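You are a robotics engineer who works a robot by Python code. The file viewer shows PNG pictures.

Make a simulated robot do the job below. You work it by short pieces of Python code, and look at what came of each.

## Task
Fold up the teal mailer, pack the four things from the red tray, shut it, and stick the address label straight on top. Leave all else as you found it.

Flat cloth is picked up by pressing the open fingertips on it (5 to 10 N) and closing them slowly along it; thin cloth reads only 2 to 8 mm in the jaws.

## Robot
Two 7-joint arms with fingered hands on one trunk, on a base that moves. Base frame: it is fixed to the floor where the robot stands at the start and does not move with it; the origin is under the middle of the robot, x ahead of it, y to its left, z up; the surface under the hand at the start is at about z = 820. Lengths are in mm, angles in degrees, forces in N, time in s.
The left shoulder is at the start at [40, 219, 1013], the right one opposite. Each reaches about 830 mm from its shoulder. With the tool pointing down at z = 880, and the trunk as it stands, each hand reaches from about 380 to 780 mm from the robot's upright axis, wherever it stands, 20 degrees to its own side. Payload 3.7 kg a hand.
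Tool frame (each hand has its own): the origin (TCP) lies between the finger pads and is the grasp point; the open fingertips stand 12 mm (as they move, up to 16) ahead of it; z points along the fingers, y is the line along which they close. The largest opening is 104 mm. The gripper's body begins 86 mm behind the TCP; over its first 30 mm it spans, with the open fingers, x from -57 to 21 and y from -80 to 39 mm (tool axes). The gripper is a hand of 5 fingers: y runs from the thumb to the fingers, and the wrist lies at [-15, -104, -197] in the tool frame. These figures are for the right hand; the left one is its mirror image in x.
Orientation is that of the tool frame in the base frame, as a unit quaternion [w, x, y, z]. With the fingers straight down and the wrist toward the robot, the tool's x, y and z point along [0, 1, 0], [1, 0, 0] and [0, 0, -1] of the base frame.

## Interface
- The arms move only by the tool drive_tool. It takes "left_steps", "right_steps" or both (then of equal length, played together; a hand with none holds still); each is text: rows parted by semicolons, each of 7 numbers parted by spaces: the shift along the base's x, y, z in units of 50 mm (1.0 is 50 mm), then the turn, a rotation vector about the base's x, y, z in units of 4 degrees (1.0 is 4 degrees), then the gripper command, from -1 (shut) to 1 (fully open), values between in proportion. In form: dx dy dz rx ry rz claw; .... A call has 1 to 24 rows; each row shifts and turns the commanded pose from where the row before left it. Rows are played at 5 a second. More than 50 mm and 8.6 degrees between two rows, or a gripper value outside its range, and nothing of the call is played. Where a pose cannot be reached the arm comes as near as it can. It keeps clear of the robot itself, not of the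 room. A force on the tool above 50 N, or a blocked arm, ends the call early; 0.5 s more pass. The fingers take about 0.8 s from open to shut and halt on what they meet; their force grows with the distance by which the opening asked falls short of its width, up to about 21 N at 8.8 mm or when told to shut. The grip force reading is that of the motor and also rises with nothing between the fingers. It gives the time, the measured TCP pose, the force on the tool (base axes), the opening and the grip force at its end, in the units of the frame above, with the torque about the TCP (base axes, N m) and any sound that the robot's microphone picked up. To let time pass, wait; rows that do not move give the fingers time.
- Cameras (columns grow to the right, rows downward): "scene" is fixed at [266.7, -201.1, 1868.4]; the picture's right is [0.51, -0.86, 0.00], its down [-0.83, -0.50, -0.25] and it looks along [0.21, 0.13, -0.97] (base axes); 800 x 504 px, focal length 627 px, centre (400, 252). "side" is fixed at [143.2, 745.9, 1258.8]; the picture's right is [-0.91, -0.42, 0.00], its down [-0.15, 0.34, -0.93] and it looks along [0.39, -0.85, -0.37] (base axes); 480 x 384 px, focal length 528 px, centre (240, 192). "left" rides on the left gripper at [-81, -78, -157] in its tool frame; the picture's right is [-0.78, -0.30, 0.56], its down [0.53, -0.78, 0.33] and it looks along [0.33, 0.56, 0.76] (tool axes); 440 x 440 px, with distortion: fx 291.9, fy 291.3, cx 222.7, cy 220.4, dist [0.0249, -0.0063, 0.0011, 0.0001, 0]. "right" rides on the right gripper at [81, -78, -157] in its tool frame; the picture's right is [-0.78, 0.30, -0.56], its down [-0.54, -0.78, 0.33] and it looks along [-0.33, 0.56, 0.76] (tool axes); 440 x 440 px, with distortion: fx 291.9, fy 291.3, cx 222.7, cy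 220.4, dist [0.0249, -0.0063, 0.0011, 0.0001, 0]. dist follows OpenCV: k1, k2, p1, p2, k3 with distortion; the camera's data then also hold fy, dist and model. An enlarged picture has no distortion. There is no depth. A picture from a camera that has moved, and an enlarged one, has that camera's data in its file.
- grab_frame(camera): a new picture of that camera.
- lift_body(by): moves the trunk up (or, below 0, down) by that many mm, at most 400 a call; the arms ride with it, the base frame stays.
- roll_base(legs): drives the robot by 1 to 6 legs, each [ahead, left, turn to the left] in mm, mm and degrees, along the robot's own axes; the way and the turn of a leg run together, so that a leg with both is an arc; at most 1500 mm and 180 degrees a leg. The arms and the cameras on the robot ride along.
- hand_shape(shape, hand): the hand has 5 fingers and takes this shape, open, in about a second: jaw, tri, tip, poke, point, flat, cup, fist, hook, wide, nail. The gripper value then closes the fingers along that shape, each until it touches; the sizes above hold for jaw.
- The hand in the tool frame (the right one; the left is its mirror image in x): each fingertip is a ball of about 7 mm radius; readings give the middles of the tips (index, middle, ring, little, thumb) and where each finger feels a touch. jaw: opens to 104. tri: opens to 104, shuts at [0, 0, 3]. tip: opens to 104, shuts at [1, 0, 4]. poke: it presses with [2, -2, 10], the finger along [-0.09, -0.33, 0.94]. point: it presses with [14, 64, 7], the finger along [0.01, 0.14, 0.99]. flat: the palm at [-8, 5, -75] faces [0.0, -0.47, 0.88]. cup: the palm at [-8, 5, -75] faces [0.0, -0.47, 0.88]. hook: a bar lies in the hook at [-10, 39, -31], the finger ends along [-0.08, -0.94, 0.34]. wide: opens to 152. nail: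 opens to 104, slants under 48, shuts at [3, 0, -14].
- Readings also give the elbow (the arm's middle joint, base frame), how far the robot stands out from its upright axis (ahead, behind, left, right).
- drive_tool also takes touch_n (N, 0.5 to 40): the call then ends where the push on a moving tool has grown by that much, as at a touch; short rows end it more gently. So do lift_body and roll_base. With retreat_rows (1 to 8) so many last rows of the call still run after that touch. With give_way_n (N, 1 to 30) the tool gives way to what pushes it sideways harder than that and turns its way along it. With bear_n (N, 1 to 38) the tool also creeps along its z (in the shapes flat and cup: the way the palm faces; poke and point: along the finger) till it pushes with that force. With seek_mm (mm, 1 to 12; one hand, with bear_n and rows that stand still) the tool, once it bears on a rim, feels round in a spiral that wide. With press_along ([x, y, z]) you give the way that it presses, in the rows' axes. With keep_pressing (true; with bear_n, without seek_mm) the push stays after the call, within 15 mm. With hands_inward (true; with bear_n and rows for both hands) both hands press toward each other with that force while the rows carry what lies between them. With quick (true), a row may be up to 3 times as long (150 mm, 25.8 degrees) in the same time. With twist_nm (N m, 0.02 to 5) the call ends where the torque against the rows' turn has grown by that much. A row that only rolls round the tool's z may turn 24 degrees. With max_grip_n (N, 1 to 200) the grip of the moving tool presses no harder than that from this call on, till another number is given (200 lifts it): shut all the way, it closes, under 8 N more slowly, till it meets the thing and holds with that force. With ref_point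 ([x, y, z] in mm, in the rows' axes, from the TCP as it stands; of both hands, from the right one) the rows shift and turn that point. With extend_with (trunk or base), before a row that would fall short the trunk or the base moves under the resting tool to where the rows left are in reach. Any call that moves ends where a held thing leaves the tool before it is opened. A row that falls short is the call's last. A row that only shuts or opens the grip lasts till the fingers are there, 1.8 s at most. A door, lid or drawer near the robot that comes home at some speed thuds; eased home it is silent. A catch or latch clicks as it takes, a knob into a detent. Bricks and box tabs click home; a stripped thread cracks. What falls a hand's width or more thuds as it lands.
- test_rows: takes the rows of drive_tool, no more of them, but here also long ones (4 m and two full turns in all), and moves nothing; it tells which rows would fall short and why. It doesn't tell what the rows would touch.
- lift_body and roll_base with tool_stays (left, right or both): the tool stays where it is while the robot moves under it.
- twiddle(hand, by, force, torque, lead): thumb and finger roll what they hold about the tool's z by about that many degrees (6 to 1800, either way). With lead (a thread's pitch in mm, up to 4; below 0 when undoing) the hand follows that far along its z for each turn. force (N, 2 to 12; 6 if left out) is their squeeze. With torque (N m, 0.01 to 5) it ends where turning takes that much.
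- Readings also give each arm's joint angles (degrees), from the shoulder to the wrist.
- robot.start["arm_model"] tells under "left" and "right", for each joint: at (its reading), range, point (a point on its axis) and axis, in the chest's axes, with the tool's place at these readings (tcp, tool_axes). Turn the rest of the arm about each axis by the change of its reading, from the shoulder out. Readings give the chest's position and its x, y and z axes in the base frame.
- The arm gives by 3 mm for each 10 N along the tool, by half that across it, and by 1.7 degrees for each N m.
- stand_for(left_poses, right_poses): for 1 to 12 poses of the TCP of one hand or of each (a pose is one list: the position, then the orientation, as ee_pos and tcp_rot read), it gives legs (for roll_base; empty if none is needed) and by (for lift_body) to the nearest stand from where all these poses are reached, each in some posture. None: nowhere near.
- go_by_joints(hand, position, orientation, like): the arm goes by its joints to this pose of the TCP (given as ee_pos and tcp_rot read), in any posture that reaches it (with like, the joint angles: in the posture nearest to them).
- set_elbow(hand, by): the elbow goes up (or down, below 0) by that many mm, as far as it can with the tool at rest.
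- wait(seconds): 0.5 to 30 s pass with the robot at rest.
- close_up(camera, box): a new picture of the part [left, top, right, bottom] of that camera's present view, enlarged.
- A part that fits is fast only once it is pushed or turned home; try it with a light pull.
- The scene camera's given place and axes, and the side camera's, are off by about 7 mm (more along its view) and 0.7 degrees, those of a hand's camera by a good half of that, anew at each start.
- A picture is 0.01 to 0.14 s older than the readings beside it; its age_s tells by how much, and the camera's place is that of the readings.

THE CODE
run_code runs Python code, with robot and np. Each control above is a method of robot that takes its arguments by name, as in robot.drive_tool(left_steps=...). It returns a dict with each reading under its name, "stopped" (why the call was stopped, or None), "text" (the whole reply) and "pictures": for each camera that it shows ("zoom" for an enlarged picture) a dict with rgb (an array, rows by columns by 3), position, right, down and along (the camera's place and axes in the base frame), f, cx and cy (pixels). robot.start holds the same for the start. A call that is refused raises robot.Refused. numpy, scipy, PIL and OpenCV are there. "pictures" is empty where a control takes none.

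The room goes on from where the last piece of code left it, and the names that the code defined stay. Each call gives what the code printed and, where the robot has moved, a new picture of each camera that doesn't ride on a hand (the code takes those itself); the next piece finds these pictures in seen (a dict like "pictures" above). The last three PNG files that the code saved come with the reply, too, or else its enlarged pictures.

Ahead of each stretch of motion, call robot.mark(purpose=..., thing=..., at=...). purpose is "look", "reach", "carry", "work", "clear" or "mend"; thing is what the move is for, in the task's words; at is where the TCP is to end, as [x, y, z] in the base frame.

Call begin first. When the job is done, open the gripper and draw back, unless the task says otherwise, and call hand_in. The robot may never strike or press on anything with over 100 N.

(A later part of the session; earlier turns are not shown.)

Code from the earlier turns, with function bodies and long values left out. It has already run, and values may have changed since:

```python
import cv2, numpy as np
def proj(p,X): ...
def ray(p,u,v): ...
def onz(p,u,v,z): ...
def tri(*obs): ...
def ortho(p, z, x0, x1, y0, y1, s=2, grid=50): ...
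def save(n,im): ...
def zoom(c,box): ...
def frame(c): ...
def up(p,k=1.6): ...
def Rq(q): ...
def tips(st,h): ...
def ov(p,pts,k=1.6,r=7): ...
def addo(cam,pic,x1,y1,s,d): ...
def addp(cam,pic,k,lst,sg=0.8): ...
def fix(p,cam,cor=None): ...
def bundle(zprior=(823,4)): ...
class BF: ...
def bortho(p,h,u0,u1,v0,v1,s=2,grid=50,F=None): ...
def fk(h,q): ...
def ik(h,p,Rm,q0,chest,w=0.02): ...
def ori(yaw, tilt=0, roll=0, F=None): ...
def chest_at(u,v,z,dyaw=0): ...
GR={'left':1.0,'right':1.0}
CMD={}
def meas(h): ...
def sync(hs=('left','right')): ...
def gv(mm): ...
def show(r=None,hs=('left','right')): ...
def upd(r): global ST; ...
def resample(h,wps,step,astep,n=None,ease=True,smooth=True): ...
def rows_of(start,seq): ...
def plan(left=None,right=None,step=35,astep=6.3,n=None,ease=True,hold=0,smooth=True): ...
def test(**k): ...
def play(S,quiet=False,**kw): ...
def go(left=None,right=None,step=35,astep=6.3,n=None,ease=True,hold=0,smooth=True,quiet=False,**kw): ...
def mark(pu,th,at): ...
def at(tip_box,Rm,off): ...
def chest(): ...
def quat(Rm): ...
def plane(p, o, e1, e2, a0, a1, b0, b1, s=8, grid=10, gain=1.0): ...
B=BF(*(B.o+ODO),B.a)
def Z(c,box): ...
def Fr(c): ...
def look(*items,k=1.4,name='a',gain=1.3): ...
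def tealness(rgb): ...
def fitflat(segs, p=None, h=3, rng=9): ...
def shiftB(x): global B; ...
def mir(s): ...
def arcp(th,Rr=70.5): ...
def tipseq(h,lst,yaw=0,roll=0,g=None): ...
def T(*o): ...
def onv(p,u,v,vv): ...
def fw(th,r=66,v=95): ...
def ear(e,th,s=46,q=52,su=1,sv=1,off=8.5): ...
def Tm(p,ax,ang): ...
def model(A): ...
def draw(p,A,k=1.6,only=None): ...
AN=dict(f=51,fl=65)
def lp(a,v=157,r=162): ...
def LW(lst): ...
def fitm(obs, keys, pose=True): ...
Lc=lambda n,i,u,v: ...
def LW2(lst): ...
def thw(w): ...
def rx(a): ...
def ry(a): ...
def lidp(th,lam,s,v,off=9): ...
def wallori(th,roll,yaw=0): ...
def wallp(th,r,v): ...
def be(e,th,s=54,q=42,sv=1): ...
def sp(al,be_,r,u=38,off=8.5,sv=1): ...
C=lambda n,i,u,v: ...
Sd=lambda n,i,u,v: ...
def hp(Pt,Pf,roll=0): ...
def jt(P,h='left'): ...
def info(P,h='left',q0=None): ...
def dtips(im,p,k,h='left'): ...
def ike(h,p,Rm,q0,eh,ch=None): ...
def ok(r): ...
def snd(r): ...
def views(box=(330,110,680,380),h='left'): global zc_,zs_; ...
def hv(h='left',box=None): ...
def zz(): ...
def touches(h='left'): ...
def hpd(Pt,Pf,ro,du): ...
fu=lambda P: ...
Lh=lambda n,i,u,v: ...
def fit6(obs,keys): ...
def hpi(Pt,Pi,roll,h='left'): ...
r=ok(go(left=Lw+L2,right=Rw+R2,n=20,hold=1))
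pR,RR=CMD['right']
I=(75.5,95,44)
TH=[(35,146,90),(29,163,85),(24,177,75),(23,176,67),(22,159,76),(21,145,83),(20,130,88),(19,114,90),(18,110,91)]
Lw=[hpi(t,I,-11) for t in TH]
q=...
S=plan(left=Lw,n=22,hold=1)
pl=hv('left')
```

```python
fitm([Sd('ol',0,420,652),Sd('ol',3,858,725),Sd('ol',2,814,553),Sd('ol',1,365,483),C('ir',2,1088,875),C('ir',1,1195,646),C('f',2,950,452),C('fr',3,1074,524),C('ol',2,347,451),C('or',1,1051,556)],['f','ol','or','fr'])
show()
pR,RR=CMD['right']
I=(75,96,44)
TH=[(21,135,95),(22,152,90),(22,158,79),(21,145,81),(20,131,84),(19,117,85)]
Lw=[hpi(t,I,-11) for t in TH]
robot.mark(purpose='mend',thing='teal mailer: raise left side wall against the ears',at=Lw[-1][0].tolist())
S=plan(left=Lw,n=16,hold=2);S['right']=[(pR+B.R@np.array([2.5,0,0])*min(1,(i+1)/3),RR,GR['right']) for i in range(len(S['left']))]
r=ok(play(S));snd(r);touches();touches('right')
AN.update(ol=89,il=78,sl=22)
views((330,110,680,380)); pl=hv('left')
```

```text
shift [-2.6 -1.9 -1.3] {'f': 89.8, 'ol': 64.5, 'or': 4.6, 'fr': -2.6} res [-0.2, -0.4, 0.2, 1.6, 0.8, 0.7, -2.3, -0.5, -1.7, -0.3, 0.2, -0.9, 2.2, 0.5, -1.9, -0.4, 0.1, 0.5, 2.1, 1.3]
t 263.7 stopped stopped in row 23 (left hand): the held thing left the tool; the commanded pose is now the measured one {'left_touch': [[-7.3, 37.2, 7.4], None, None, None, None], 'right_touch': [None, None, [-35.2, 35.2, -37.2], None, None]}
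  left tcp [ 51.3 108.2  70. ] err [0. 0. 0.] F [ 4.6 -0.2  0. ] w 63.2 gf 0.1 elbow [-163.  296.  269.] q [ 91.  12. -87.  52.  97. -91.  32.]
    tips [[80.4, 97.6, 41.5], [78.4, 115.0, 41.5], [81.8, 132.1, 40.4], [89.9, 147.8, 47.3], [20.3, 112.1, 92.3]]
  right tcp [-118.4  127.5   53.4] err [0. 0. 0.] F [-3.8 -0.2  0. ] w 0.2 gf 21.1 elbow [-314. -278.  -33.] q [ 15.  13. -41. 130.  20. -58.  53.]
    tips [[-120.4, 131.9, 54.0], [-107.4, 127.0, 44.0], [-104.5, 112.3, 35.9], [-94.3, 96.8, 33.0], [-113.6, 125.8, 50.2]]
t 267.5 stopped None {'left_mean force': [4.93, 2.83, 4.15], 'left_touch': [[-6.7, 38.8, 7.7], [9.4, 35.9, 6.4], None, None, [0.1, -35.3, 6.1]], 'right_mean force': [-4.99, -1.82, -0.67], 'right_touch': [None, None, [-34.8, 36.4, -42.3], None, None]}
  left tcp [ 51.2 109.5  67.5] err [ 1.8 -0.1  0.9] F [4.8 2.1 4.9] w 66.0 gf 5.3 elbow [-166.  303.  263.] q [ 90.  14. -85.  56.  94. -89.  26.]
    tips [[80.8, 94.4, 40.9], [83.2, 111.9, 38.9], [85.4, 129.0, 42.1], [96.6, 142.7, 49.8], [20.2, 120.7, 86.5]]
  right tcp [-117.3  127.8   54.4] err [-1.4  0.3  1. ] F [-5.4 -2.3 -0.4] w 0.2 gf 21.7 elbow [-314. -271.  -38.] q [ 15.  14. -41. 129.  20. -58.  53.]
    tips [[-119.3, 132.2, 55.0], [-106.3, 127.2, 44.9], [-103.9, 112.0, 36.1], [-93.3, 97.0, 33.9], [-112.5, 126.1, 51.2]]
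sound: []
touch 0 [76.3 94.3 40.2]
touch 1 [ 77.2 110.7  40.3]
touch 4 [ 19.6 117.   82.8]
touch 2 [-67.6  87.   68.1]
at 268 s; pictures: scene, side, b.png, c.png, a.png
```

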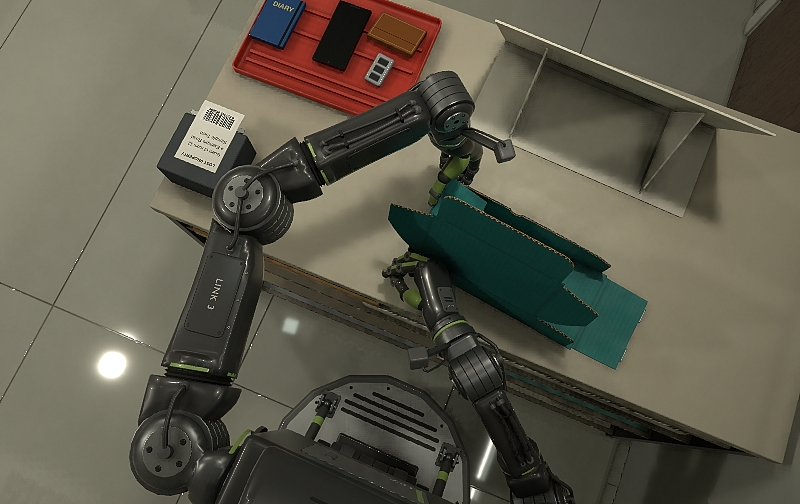

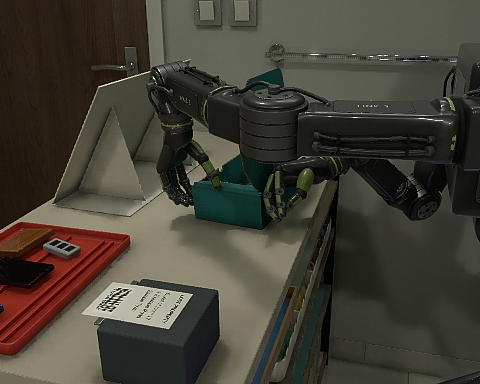

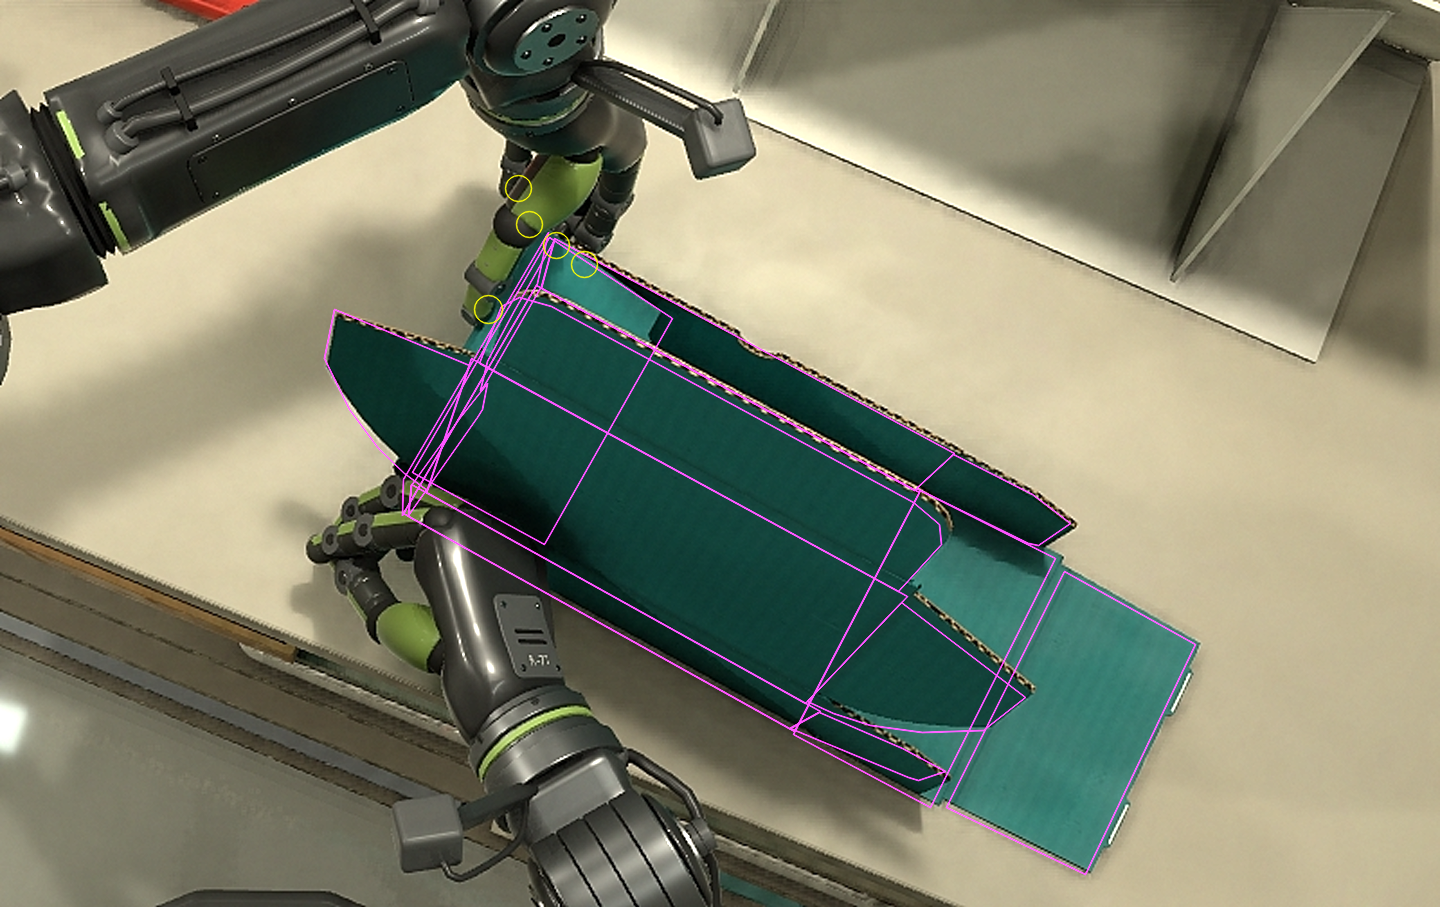

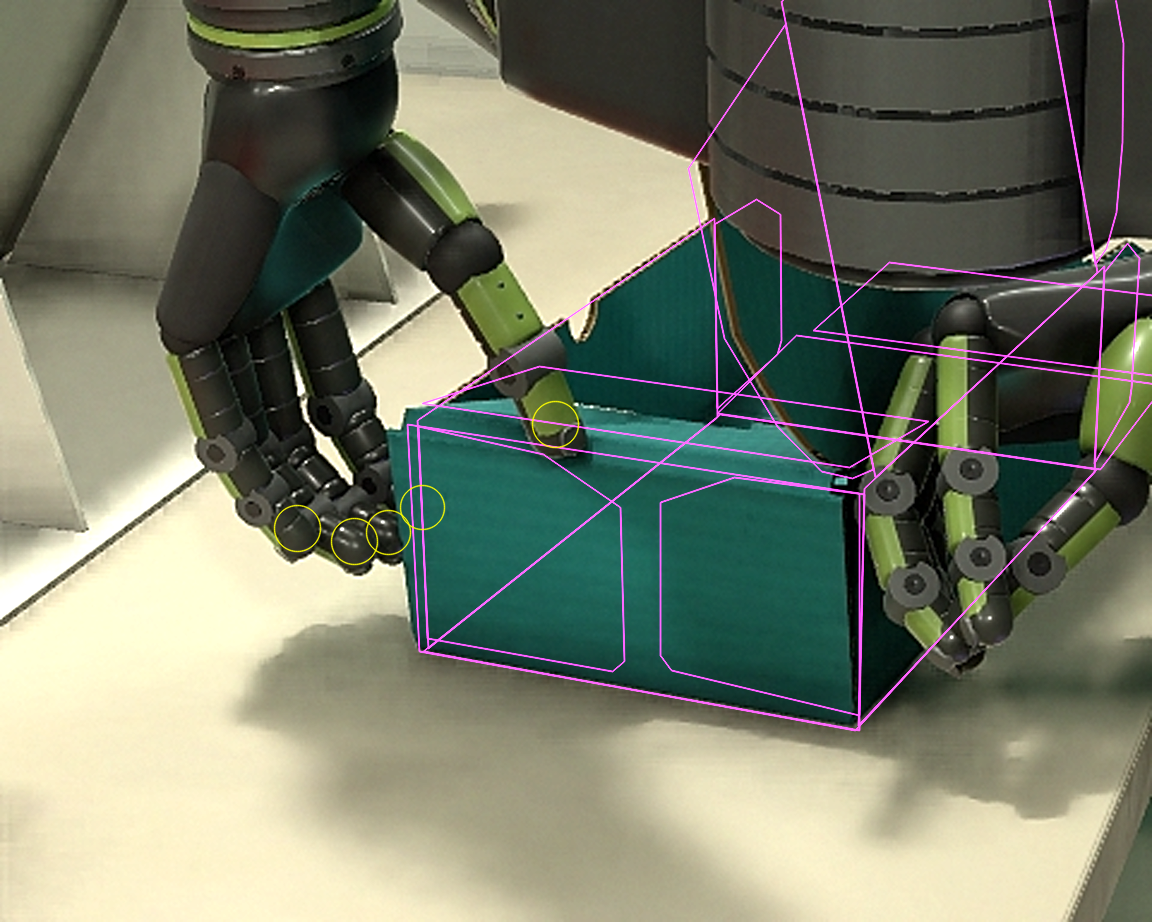

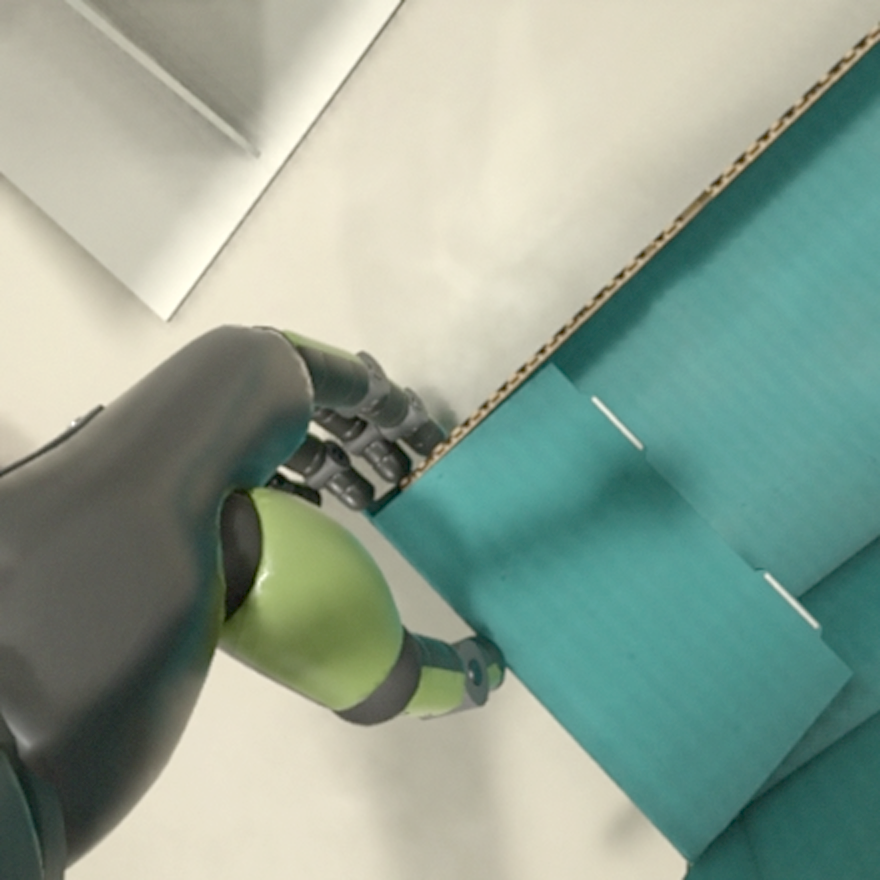

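```python
z3=Z('side',[235,165,285,215]);z2=Z('side',[185,165,235,215])
save('b',np.clip(255*(np.hstack([up(z2,1.5),up(z3,1.5)])/255.)**.5*1.3,0,255))
z4=Z('scene',[380,170,480,270]);save('c',np.clip(255*(up(z4,1.6)/255.)**.55*1.3,0,255))
```

```text
at 268 s; pictures: b.png, c.png
```

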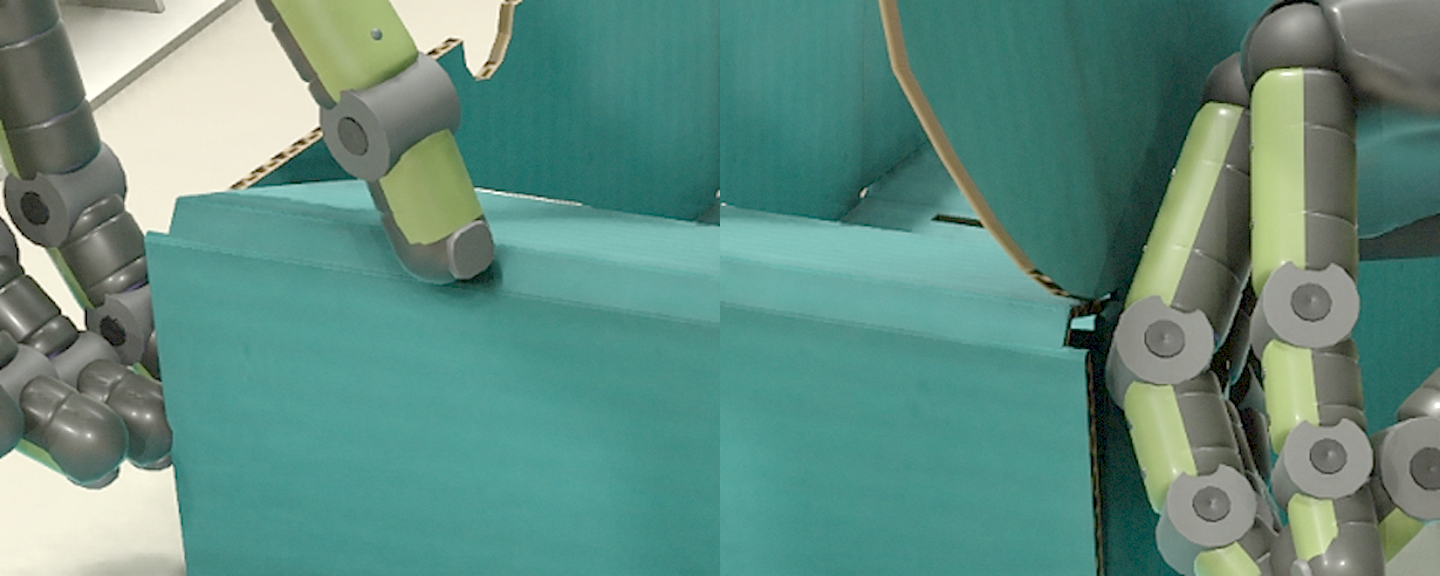

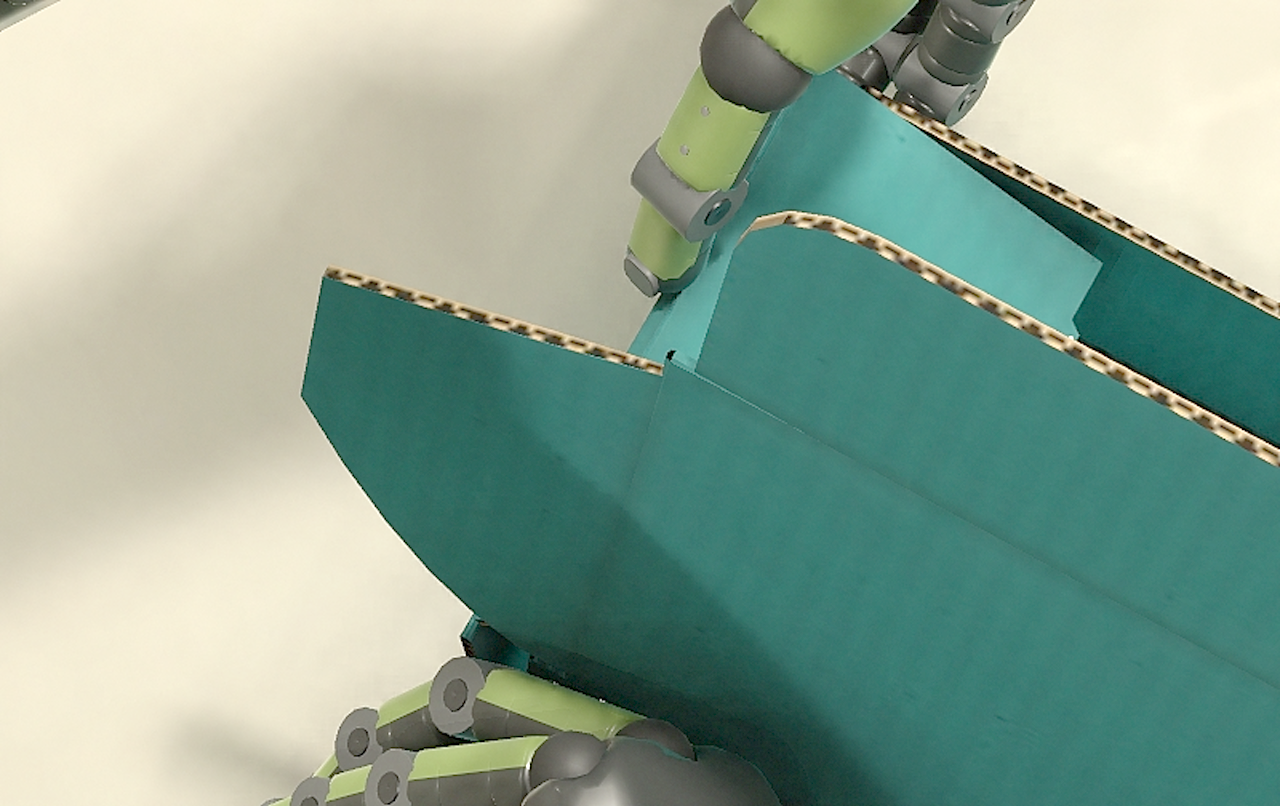

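```python
pR,RR=CMD['right'];print(B.l(pR))
I=(75,96,43)
Lw=[hpi(t,I,-11) for t in [(19,115,83.5),(19,112,83.5),(19,109,84)]]
Rw=[(pR+B.R@np.array([d,0,0]),RR,0) for d in(-1,-4.5,-5.5)]
robot.mark(purpose='work',thing='teal mailer: left side wall upright',at=Lw[-1][0].tolist())
r=ok(go(left=Lw,right=Rw,n=6,hold=2));snd(r);touches();touches('right')
def z2v():
    z3=Z('side',[235,165,285,215]);z2=Z('side',[185,165,235,215])
    save('c',np.clip(255*(np.hstack([up(z2,1.5),up(z3,1.5)])/255.)**.5*1.3,0,255))
views((330,110,680,380)); pl=hv('left');z2v()
```

```text
[-115.9  127.5   53.4]
t 269.3 stopped None {'left_mean force': [2.69, 2.06, 2.63], 'left_touch': [[-7.4, 36.2, 8.0], [7.6, 36.9, 7.8], None, None, [-0.2, -35.8, 5.6]], 'right_mean force': [-2.53, -1.34, 0.16], 'right_touch': [None, None, [-34.5, 36.0, -35.5], None, None]}
  left tcp [ 49.5 107.   66.4] err [0.5 1.2 0.8] F [2.6 2.1 2.1] w 63.2 gf 4.9 elbow [-166.  310.  267.] q [ 91.  15. -87.  58.  96. -88.  35.]
    tips [[80.0, 97.0, 40.5], [78.8, 113.1, 38.3], [77.1, 131.1, 41.8], [86.8, 146.2, 49.0], [17.4, 114.7, 85.7]]
  right tcp [-120.7  128.4   54.3] err [0.7 0.9 0.9] F [-2.3 -1.1  0.1] w 0.2 gf 21.2 elbow [-318. -273.  -34.] q [ 15.  14. -41. 130.  20. -58.  53.]
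    tips [[-122.7, 132.8, 54.9], [-109.7, 127.9, 44.9], [-107.7, 113.7, 36.2], [-96.7, 97.7, 33.8], [-115.9, 126.7, 51.1]]
sound: []
touch 0 [73.4 94.9 39.8]
touch 1 [ 74.5 109.7  37.3]
touch 4 [ 17.5 110.1  83.1]
touch 2 [-71.7  93.   63.7]
at 269 s; pictures: scene, side, b.png, a.png, c.png
```

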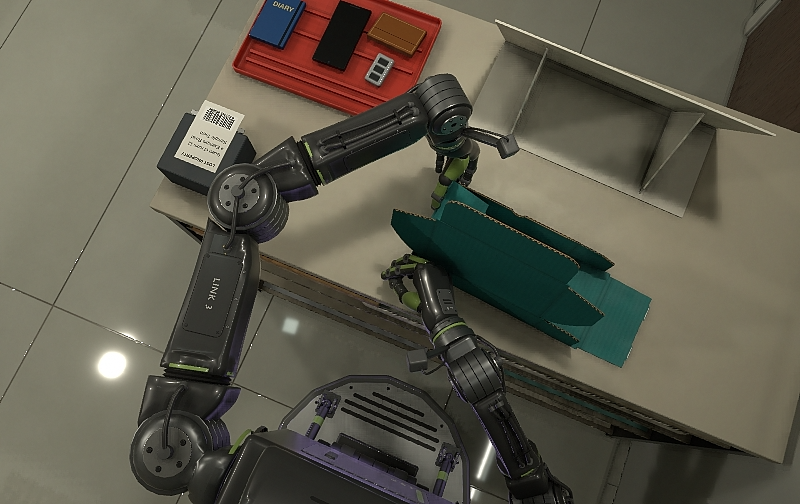

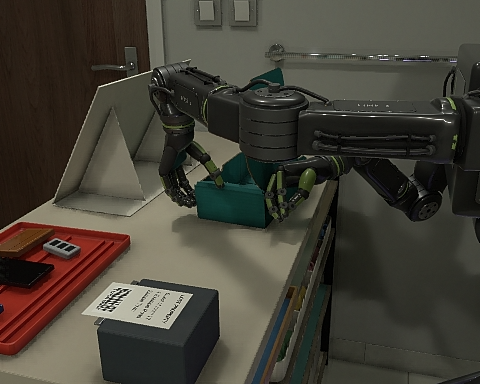

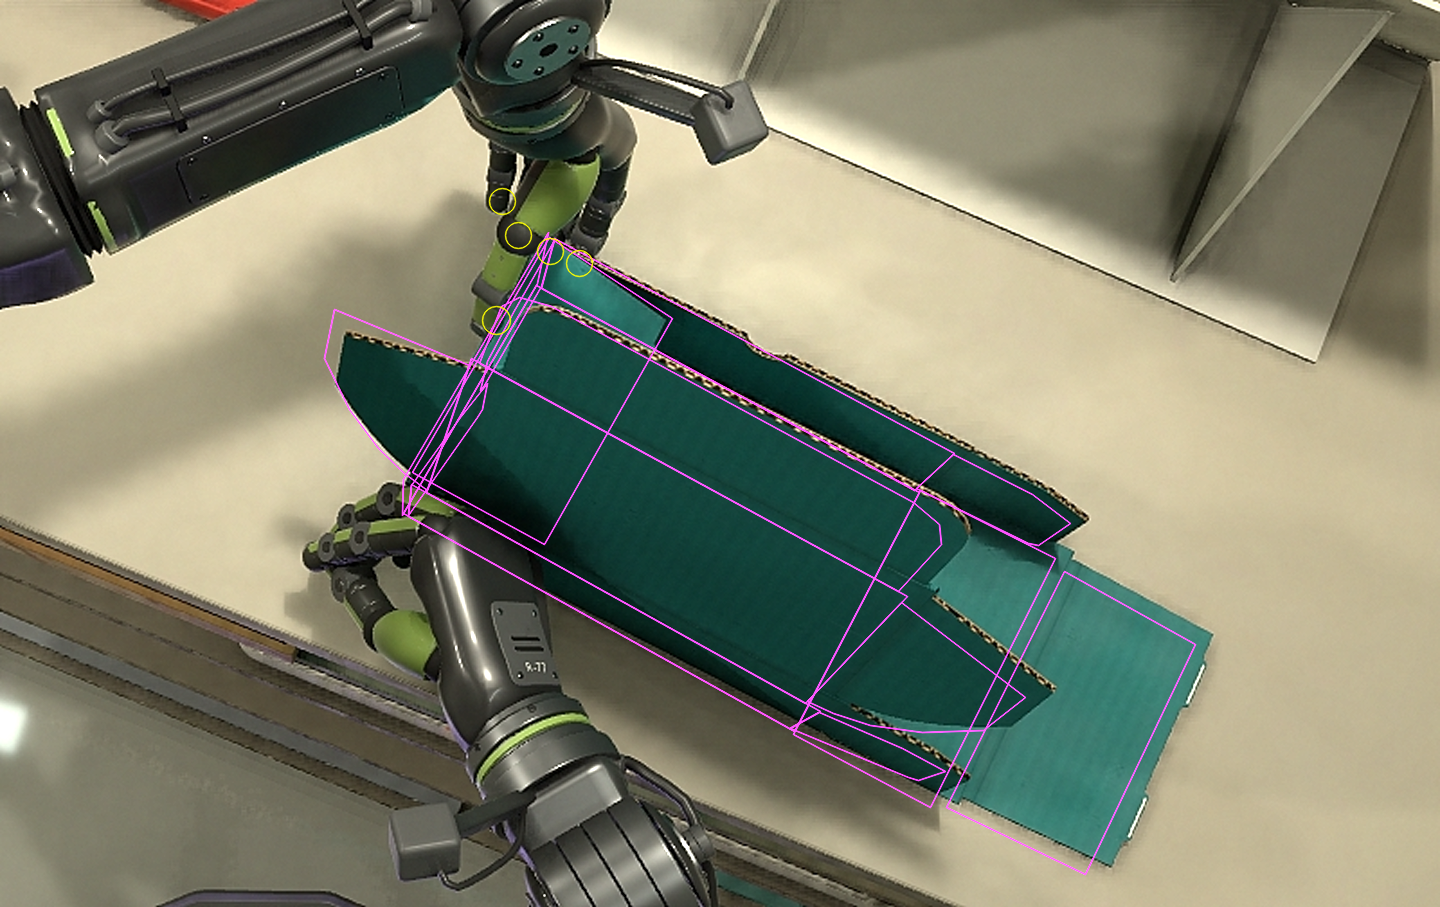

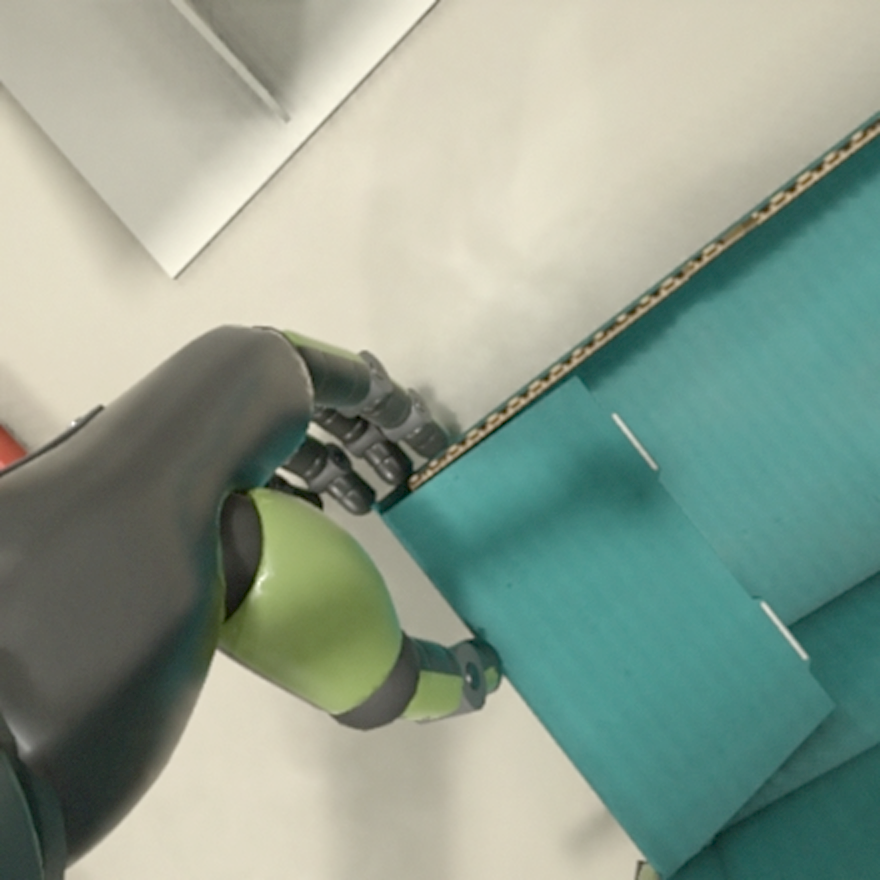

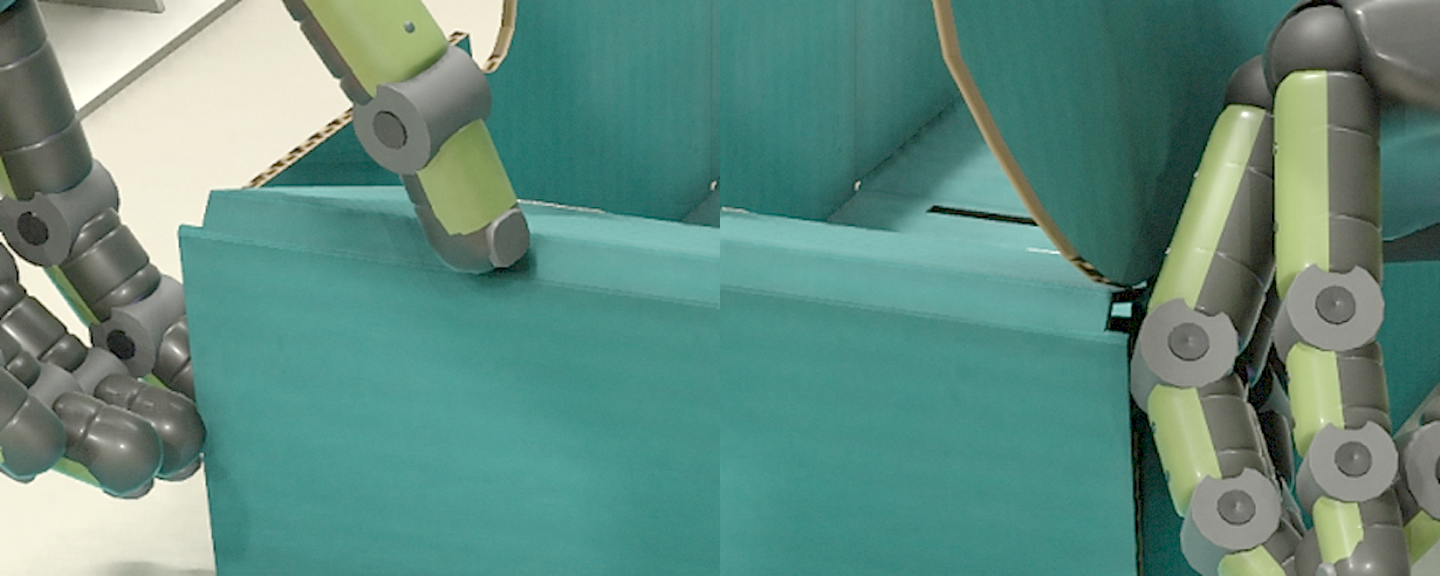

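```python
AN.update(ol=84,il=82,sl=25)
fitm([Sd('ol',0,428,648),Sd('ol',3,868,718),Sd('ol',2,860,480),Sd('ol',1,407,427),Sd('il',0,420,403),C('ir',2,1112,866),C('ir',1,1213,636),C('f',2,966,452),C('f',1,553,238),C('fr',3,1089,519),C('il',1,662,314),C('or',1,1066,549)],['f','ol','sl','il','or','fr'])
show();touches();print(B.o,B.a)
views((330,110,680,380))
pl=Fr('left');save('a',dtips(np.clip(draw(pl,AN,2,['ol','il','f','base'])*1.8,0,255).astype(np.uint8),pl,2,'left'))
```

```text
shift [ 2.5 -6.1  1.3] {'f': 90.7, 'ol': 85.1, 'sl': 1.4, 'il': 107.9, 'or': 6.3, 'fr': -2.5} res [-0.5, -0.8, 0.2, 0.6, 0.8, 3.0, -0.1, -0.6, -0.9, 1.0, -2.0, -0.0, 0.1, -1.7, 0.0, -0.5, 4.1, 3.4, -3.0, -0.4, 0.4, 0.9, 1.7, 0.8]
t 269.3 stopped None {'left_mean force': [2.69, 2.06, 2.63], 'left_touch': [[-7.4, 36.2, 8.0], [7.6, 36.9, 7.8], None, None, [-0.2, -35.8, 5.6]], 'right_mean force': [-2.53, -1.34, 0.16], 'right_touch': [None, None, [-34.5, 36.0, -35.5], None, None]}
  left tcp [ 49.5 112.   66.4] err [0.5 1.2 0.8] F [2.7 2.  2.1] w 63.2 gf 4.9 elbow [-161.  320.  267.] q [ 91.  15. -87.  58.  96. -88.  35.]
    tips [[79.8, 101.3, 40.5], [79.0, 117.4, 38.3], [77.7, 135.4, 41.8], [87.7, 150.4, 49.0], [17.7, 120.4, 85.7]]
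  right tcp [-120.2  137.2   54.3] err [0.7 0.9 0.9] F [-2.3 -1.   0.1] w 0.2 gf 21.2 elbow [-327. -260.  -34.] q [ 15.  14. -41. 130.  20. -58.  53.]
    tips [[-122.0, 141.6, 54.9], [-109.1, 136.4, 44.9], [-107.4, 122.2, 36.2], [-96.8, 106.0, 33.8], [-115.4, 135.4, 51.1]]
touch 0 [73.2 99.4 39.8]
touch 1 [ 74.6 114.1  37.3]
touch 4 [ 17.6 115.8  83.1]
[ 560.1 -220.7  818.3] 1.8708300495574066
at 269 s; pictures: b.png, c.png, a.png
```

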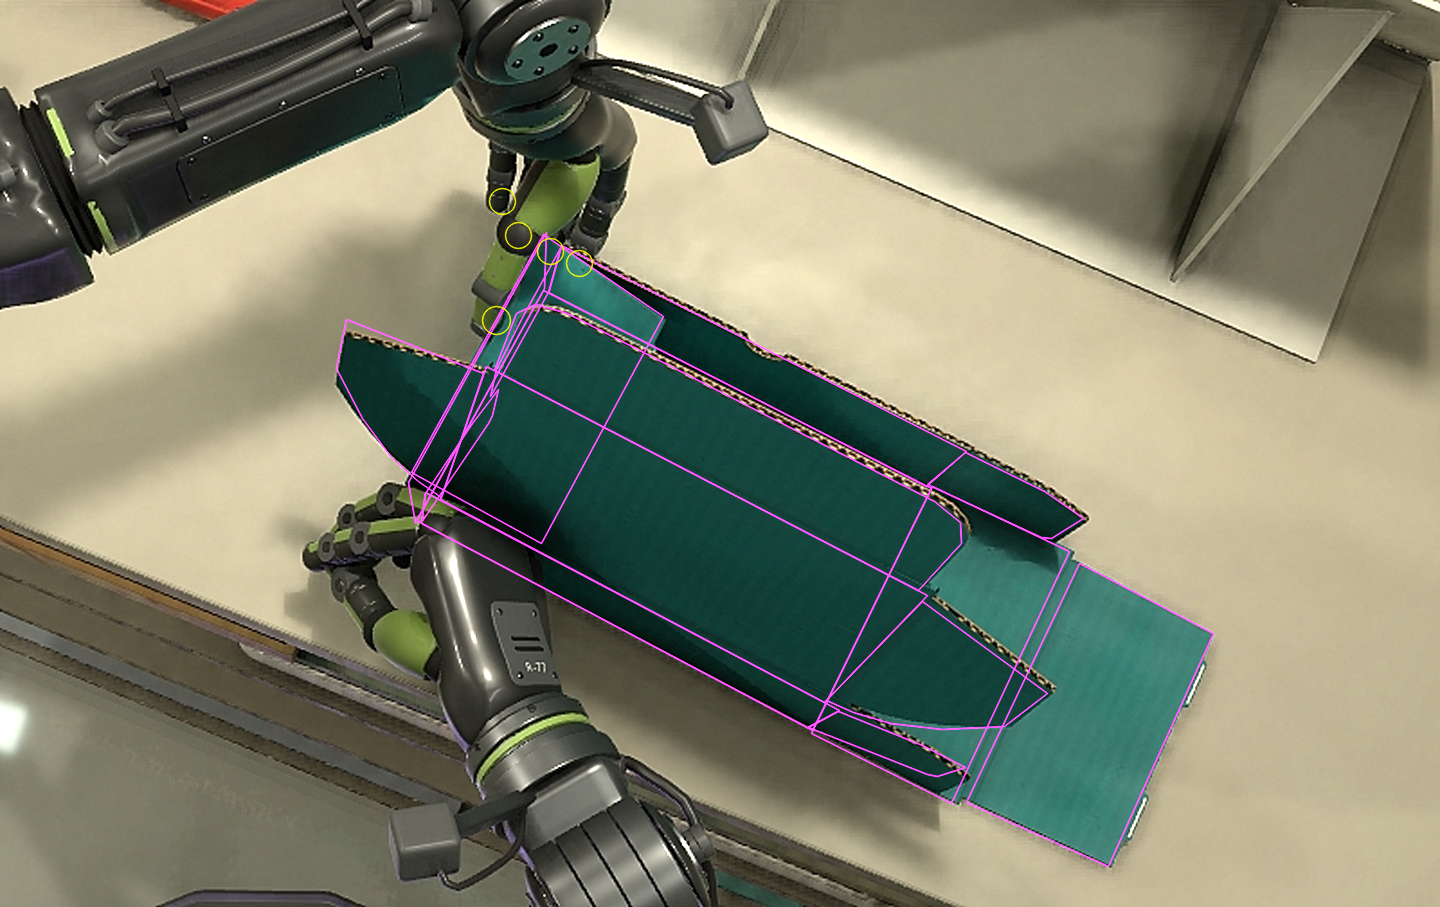

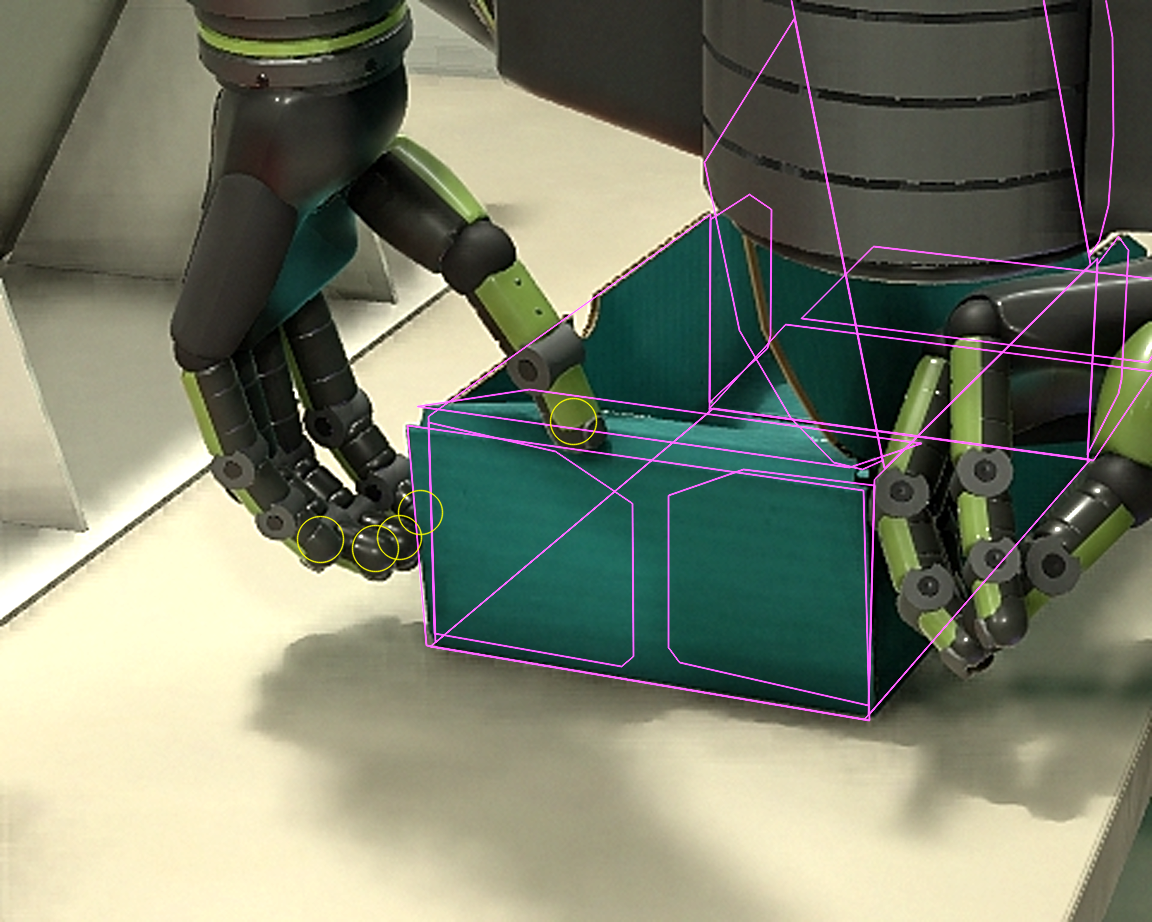

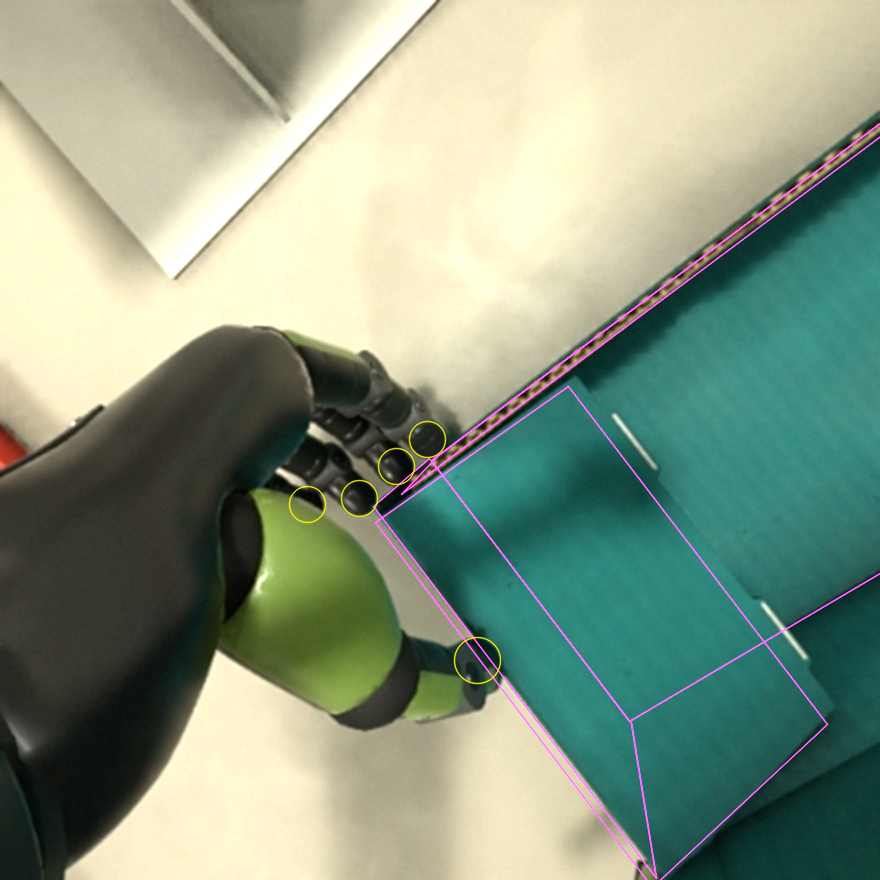

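```python
AN.update(sl=22,il=87)
pR,RR=CMD['right'];print(jt((CMD['left'][0],CMD['left'][1],61)).round(1).tolist())
Lw=[hpi((20,114.5,85),(75,103,43),-13),hpi((21,113.5,87.5),(75,105.5,44),-15)]
info(Lw[-1])
robot.mark(purpose='work',thing='teal mailer: thumb onto top crease of left side',at=Lw[-1][0].tolist())
r=ok(go(left=Lw,n=4,hold=2));snd(r);touches();touches('right')
views((330,110,680,380)); pl=hv('left');z2v()
```

```text
[[76.7, 100.2, 41.6], [76.9, 116.9, 38.6], [80.6, 133.5, 38.7], [89.3, 150.5, 48.7], [17.5, 115.0, 85.7], [84.8, 158.5, 280.8], [78.5, 56.4, 248.5]]
w 56 [[75, 105, 44], [73, 122, 40], [74, 139, 39], [80, 157, 48], [21, 114, 88], [91, 177, 277], [98, 74, 250]] q [90, 16, -86, 56, 98, -88, 42] e 0.0 elb [-162.  325.  262.]
t 271.0 stopped None {'left_mean force': [1.62, 1.33, 1.2], 'left_touch': [[-5.8, 36.6, 7.4], None, None, None, [-2.1, -31.3, 7.0]], 'right_mean force': [-1.78, -0.67, 0.04], 'right_touch': [None, None, [-34.6, 36.9, -34.1], None, None]}
  left tcp [ 48.8 113.1  67.8] err [-0.8 -0.   0.2] F [1.4 0.8 0.5] w 55.2 gf 2.7 elbow [-162.  332.  262.] q [ 90.  16. -85.  56.  98. -89.  42.]
    tips [[77.8, 104.5, 41.0], [70.9, 121.4, 42.5], [68.3, 139.0, 43.2], [76.4, 155.8, 49.2], [20.0, 116.6, 87.0]]
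sound: []
touch 0 [ 73.2 104.5  40.2]
touch 4 [ 20.5 110.6  82.8]
touch 2 [-71.1 102.4  63.3]
at 271 s; pictures: scene, side, b.png, a.png, c.png
```

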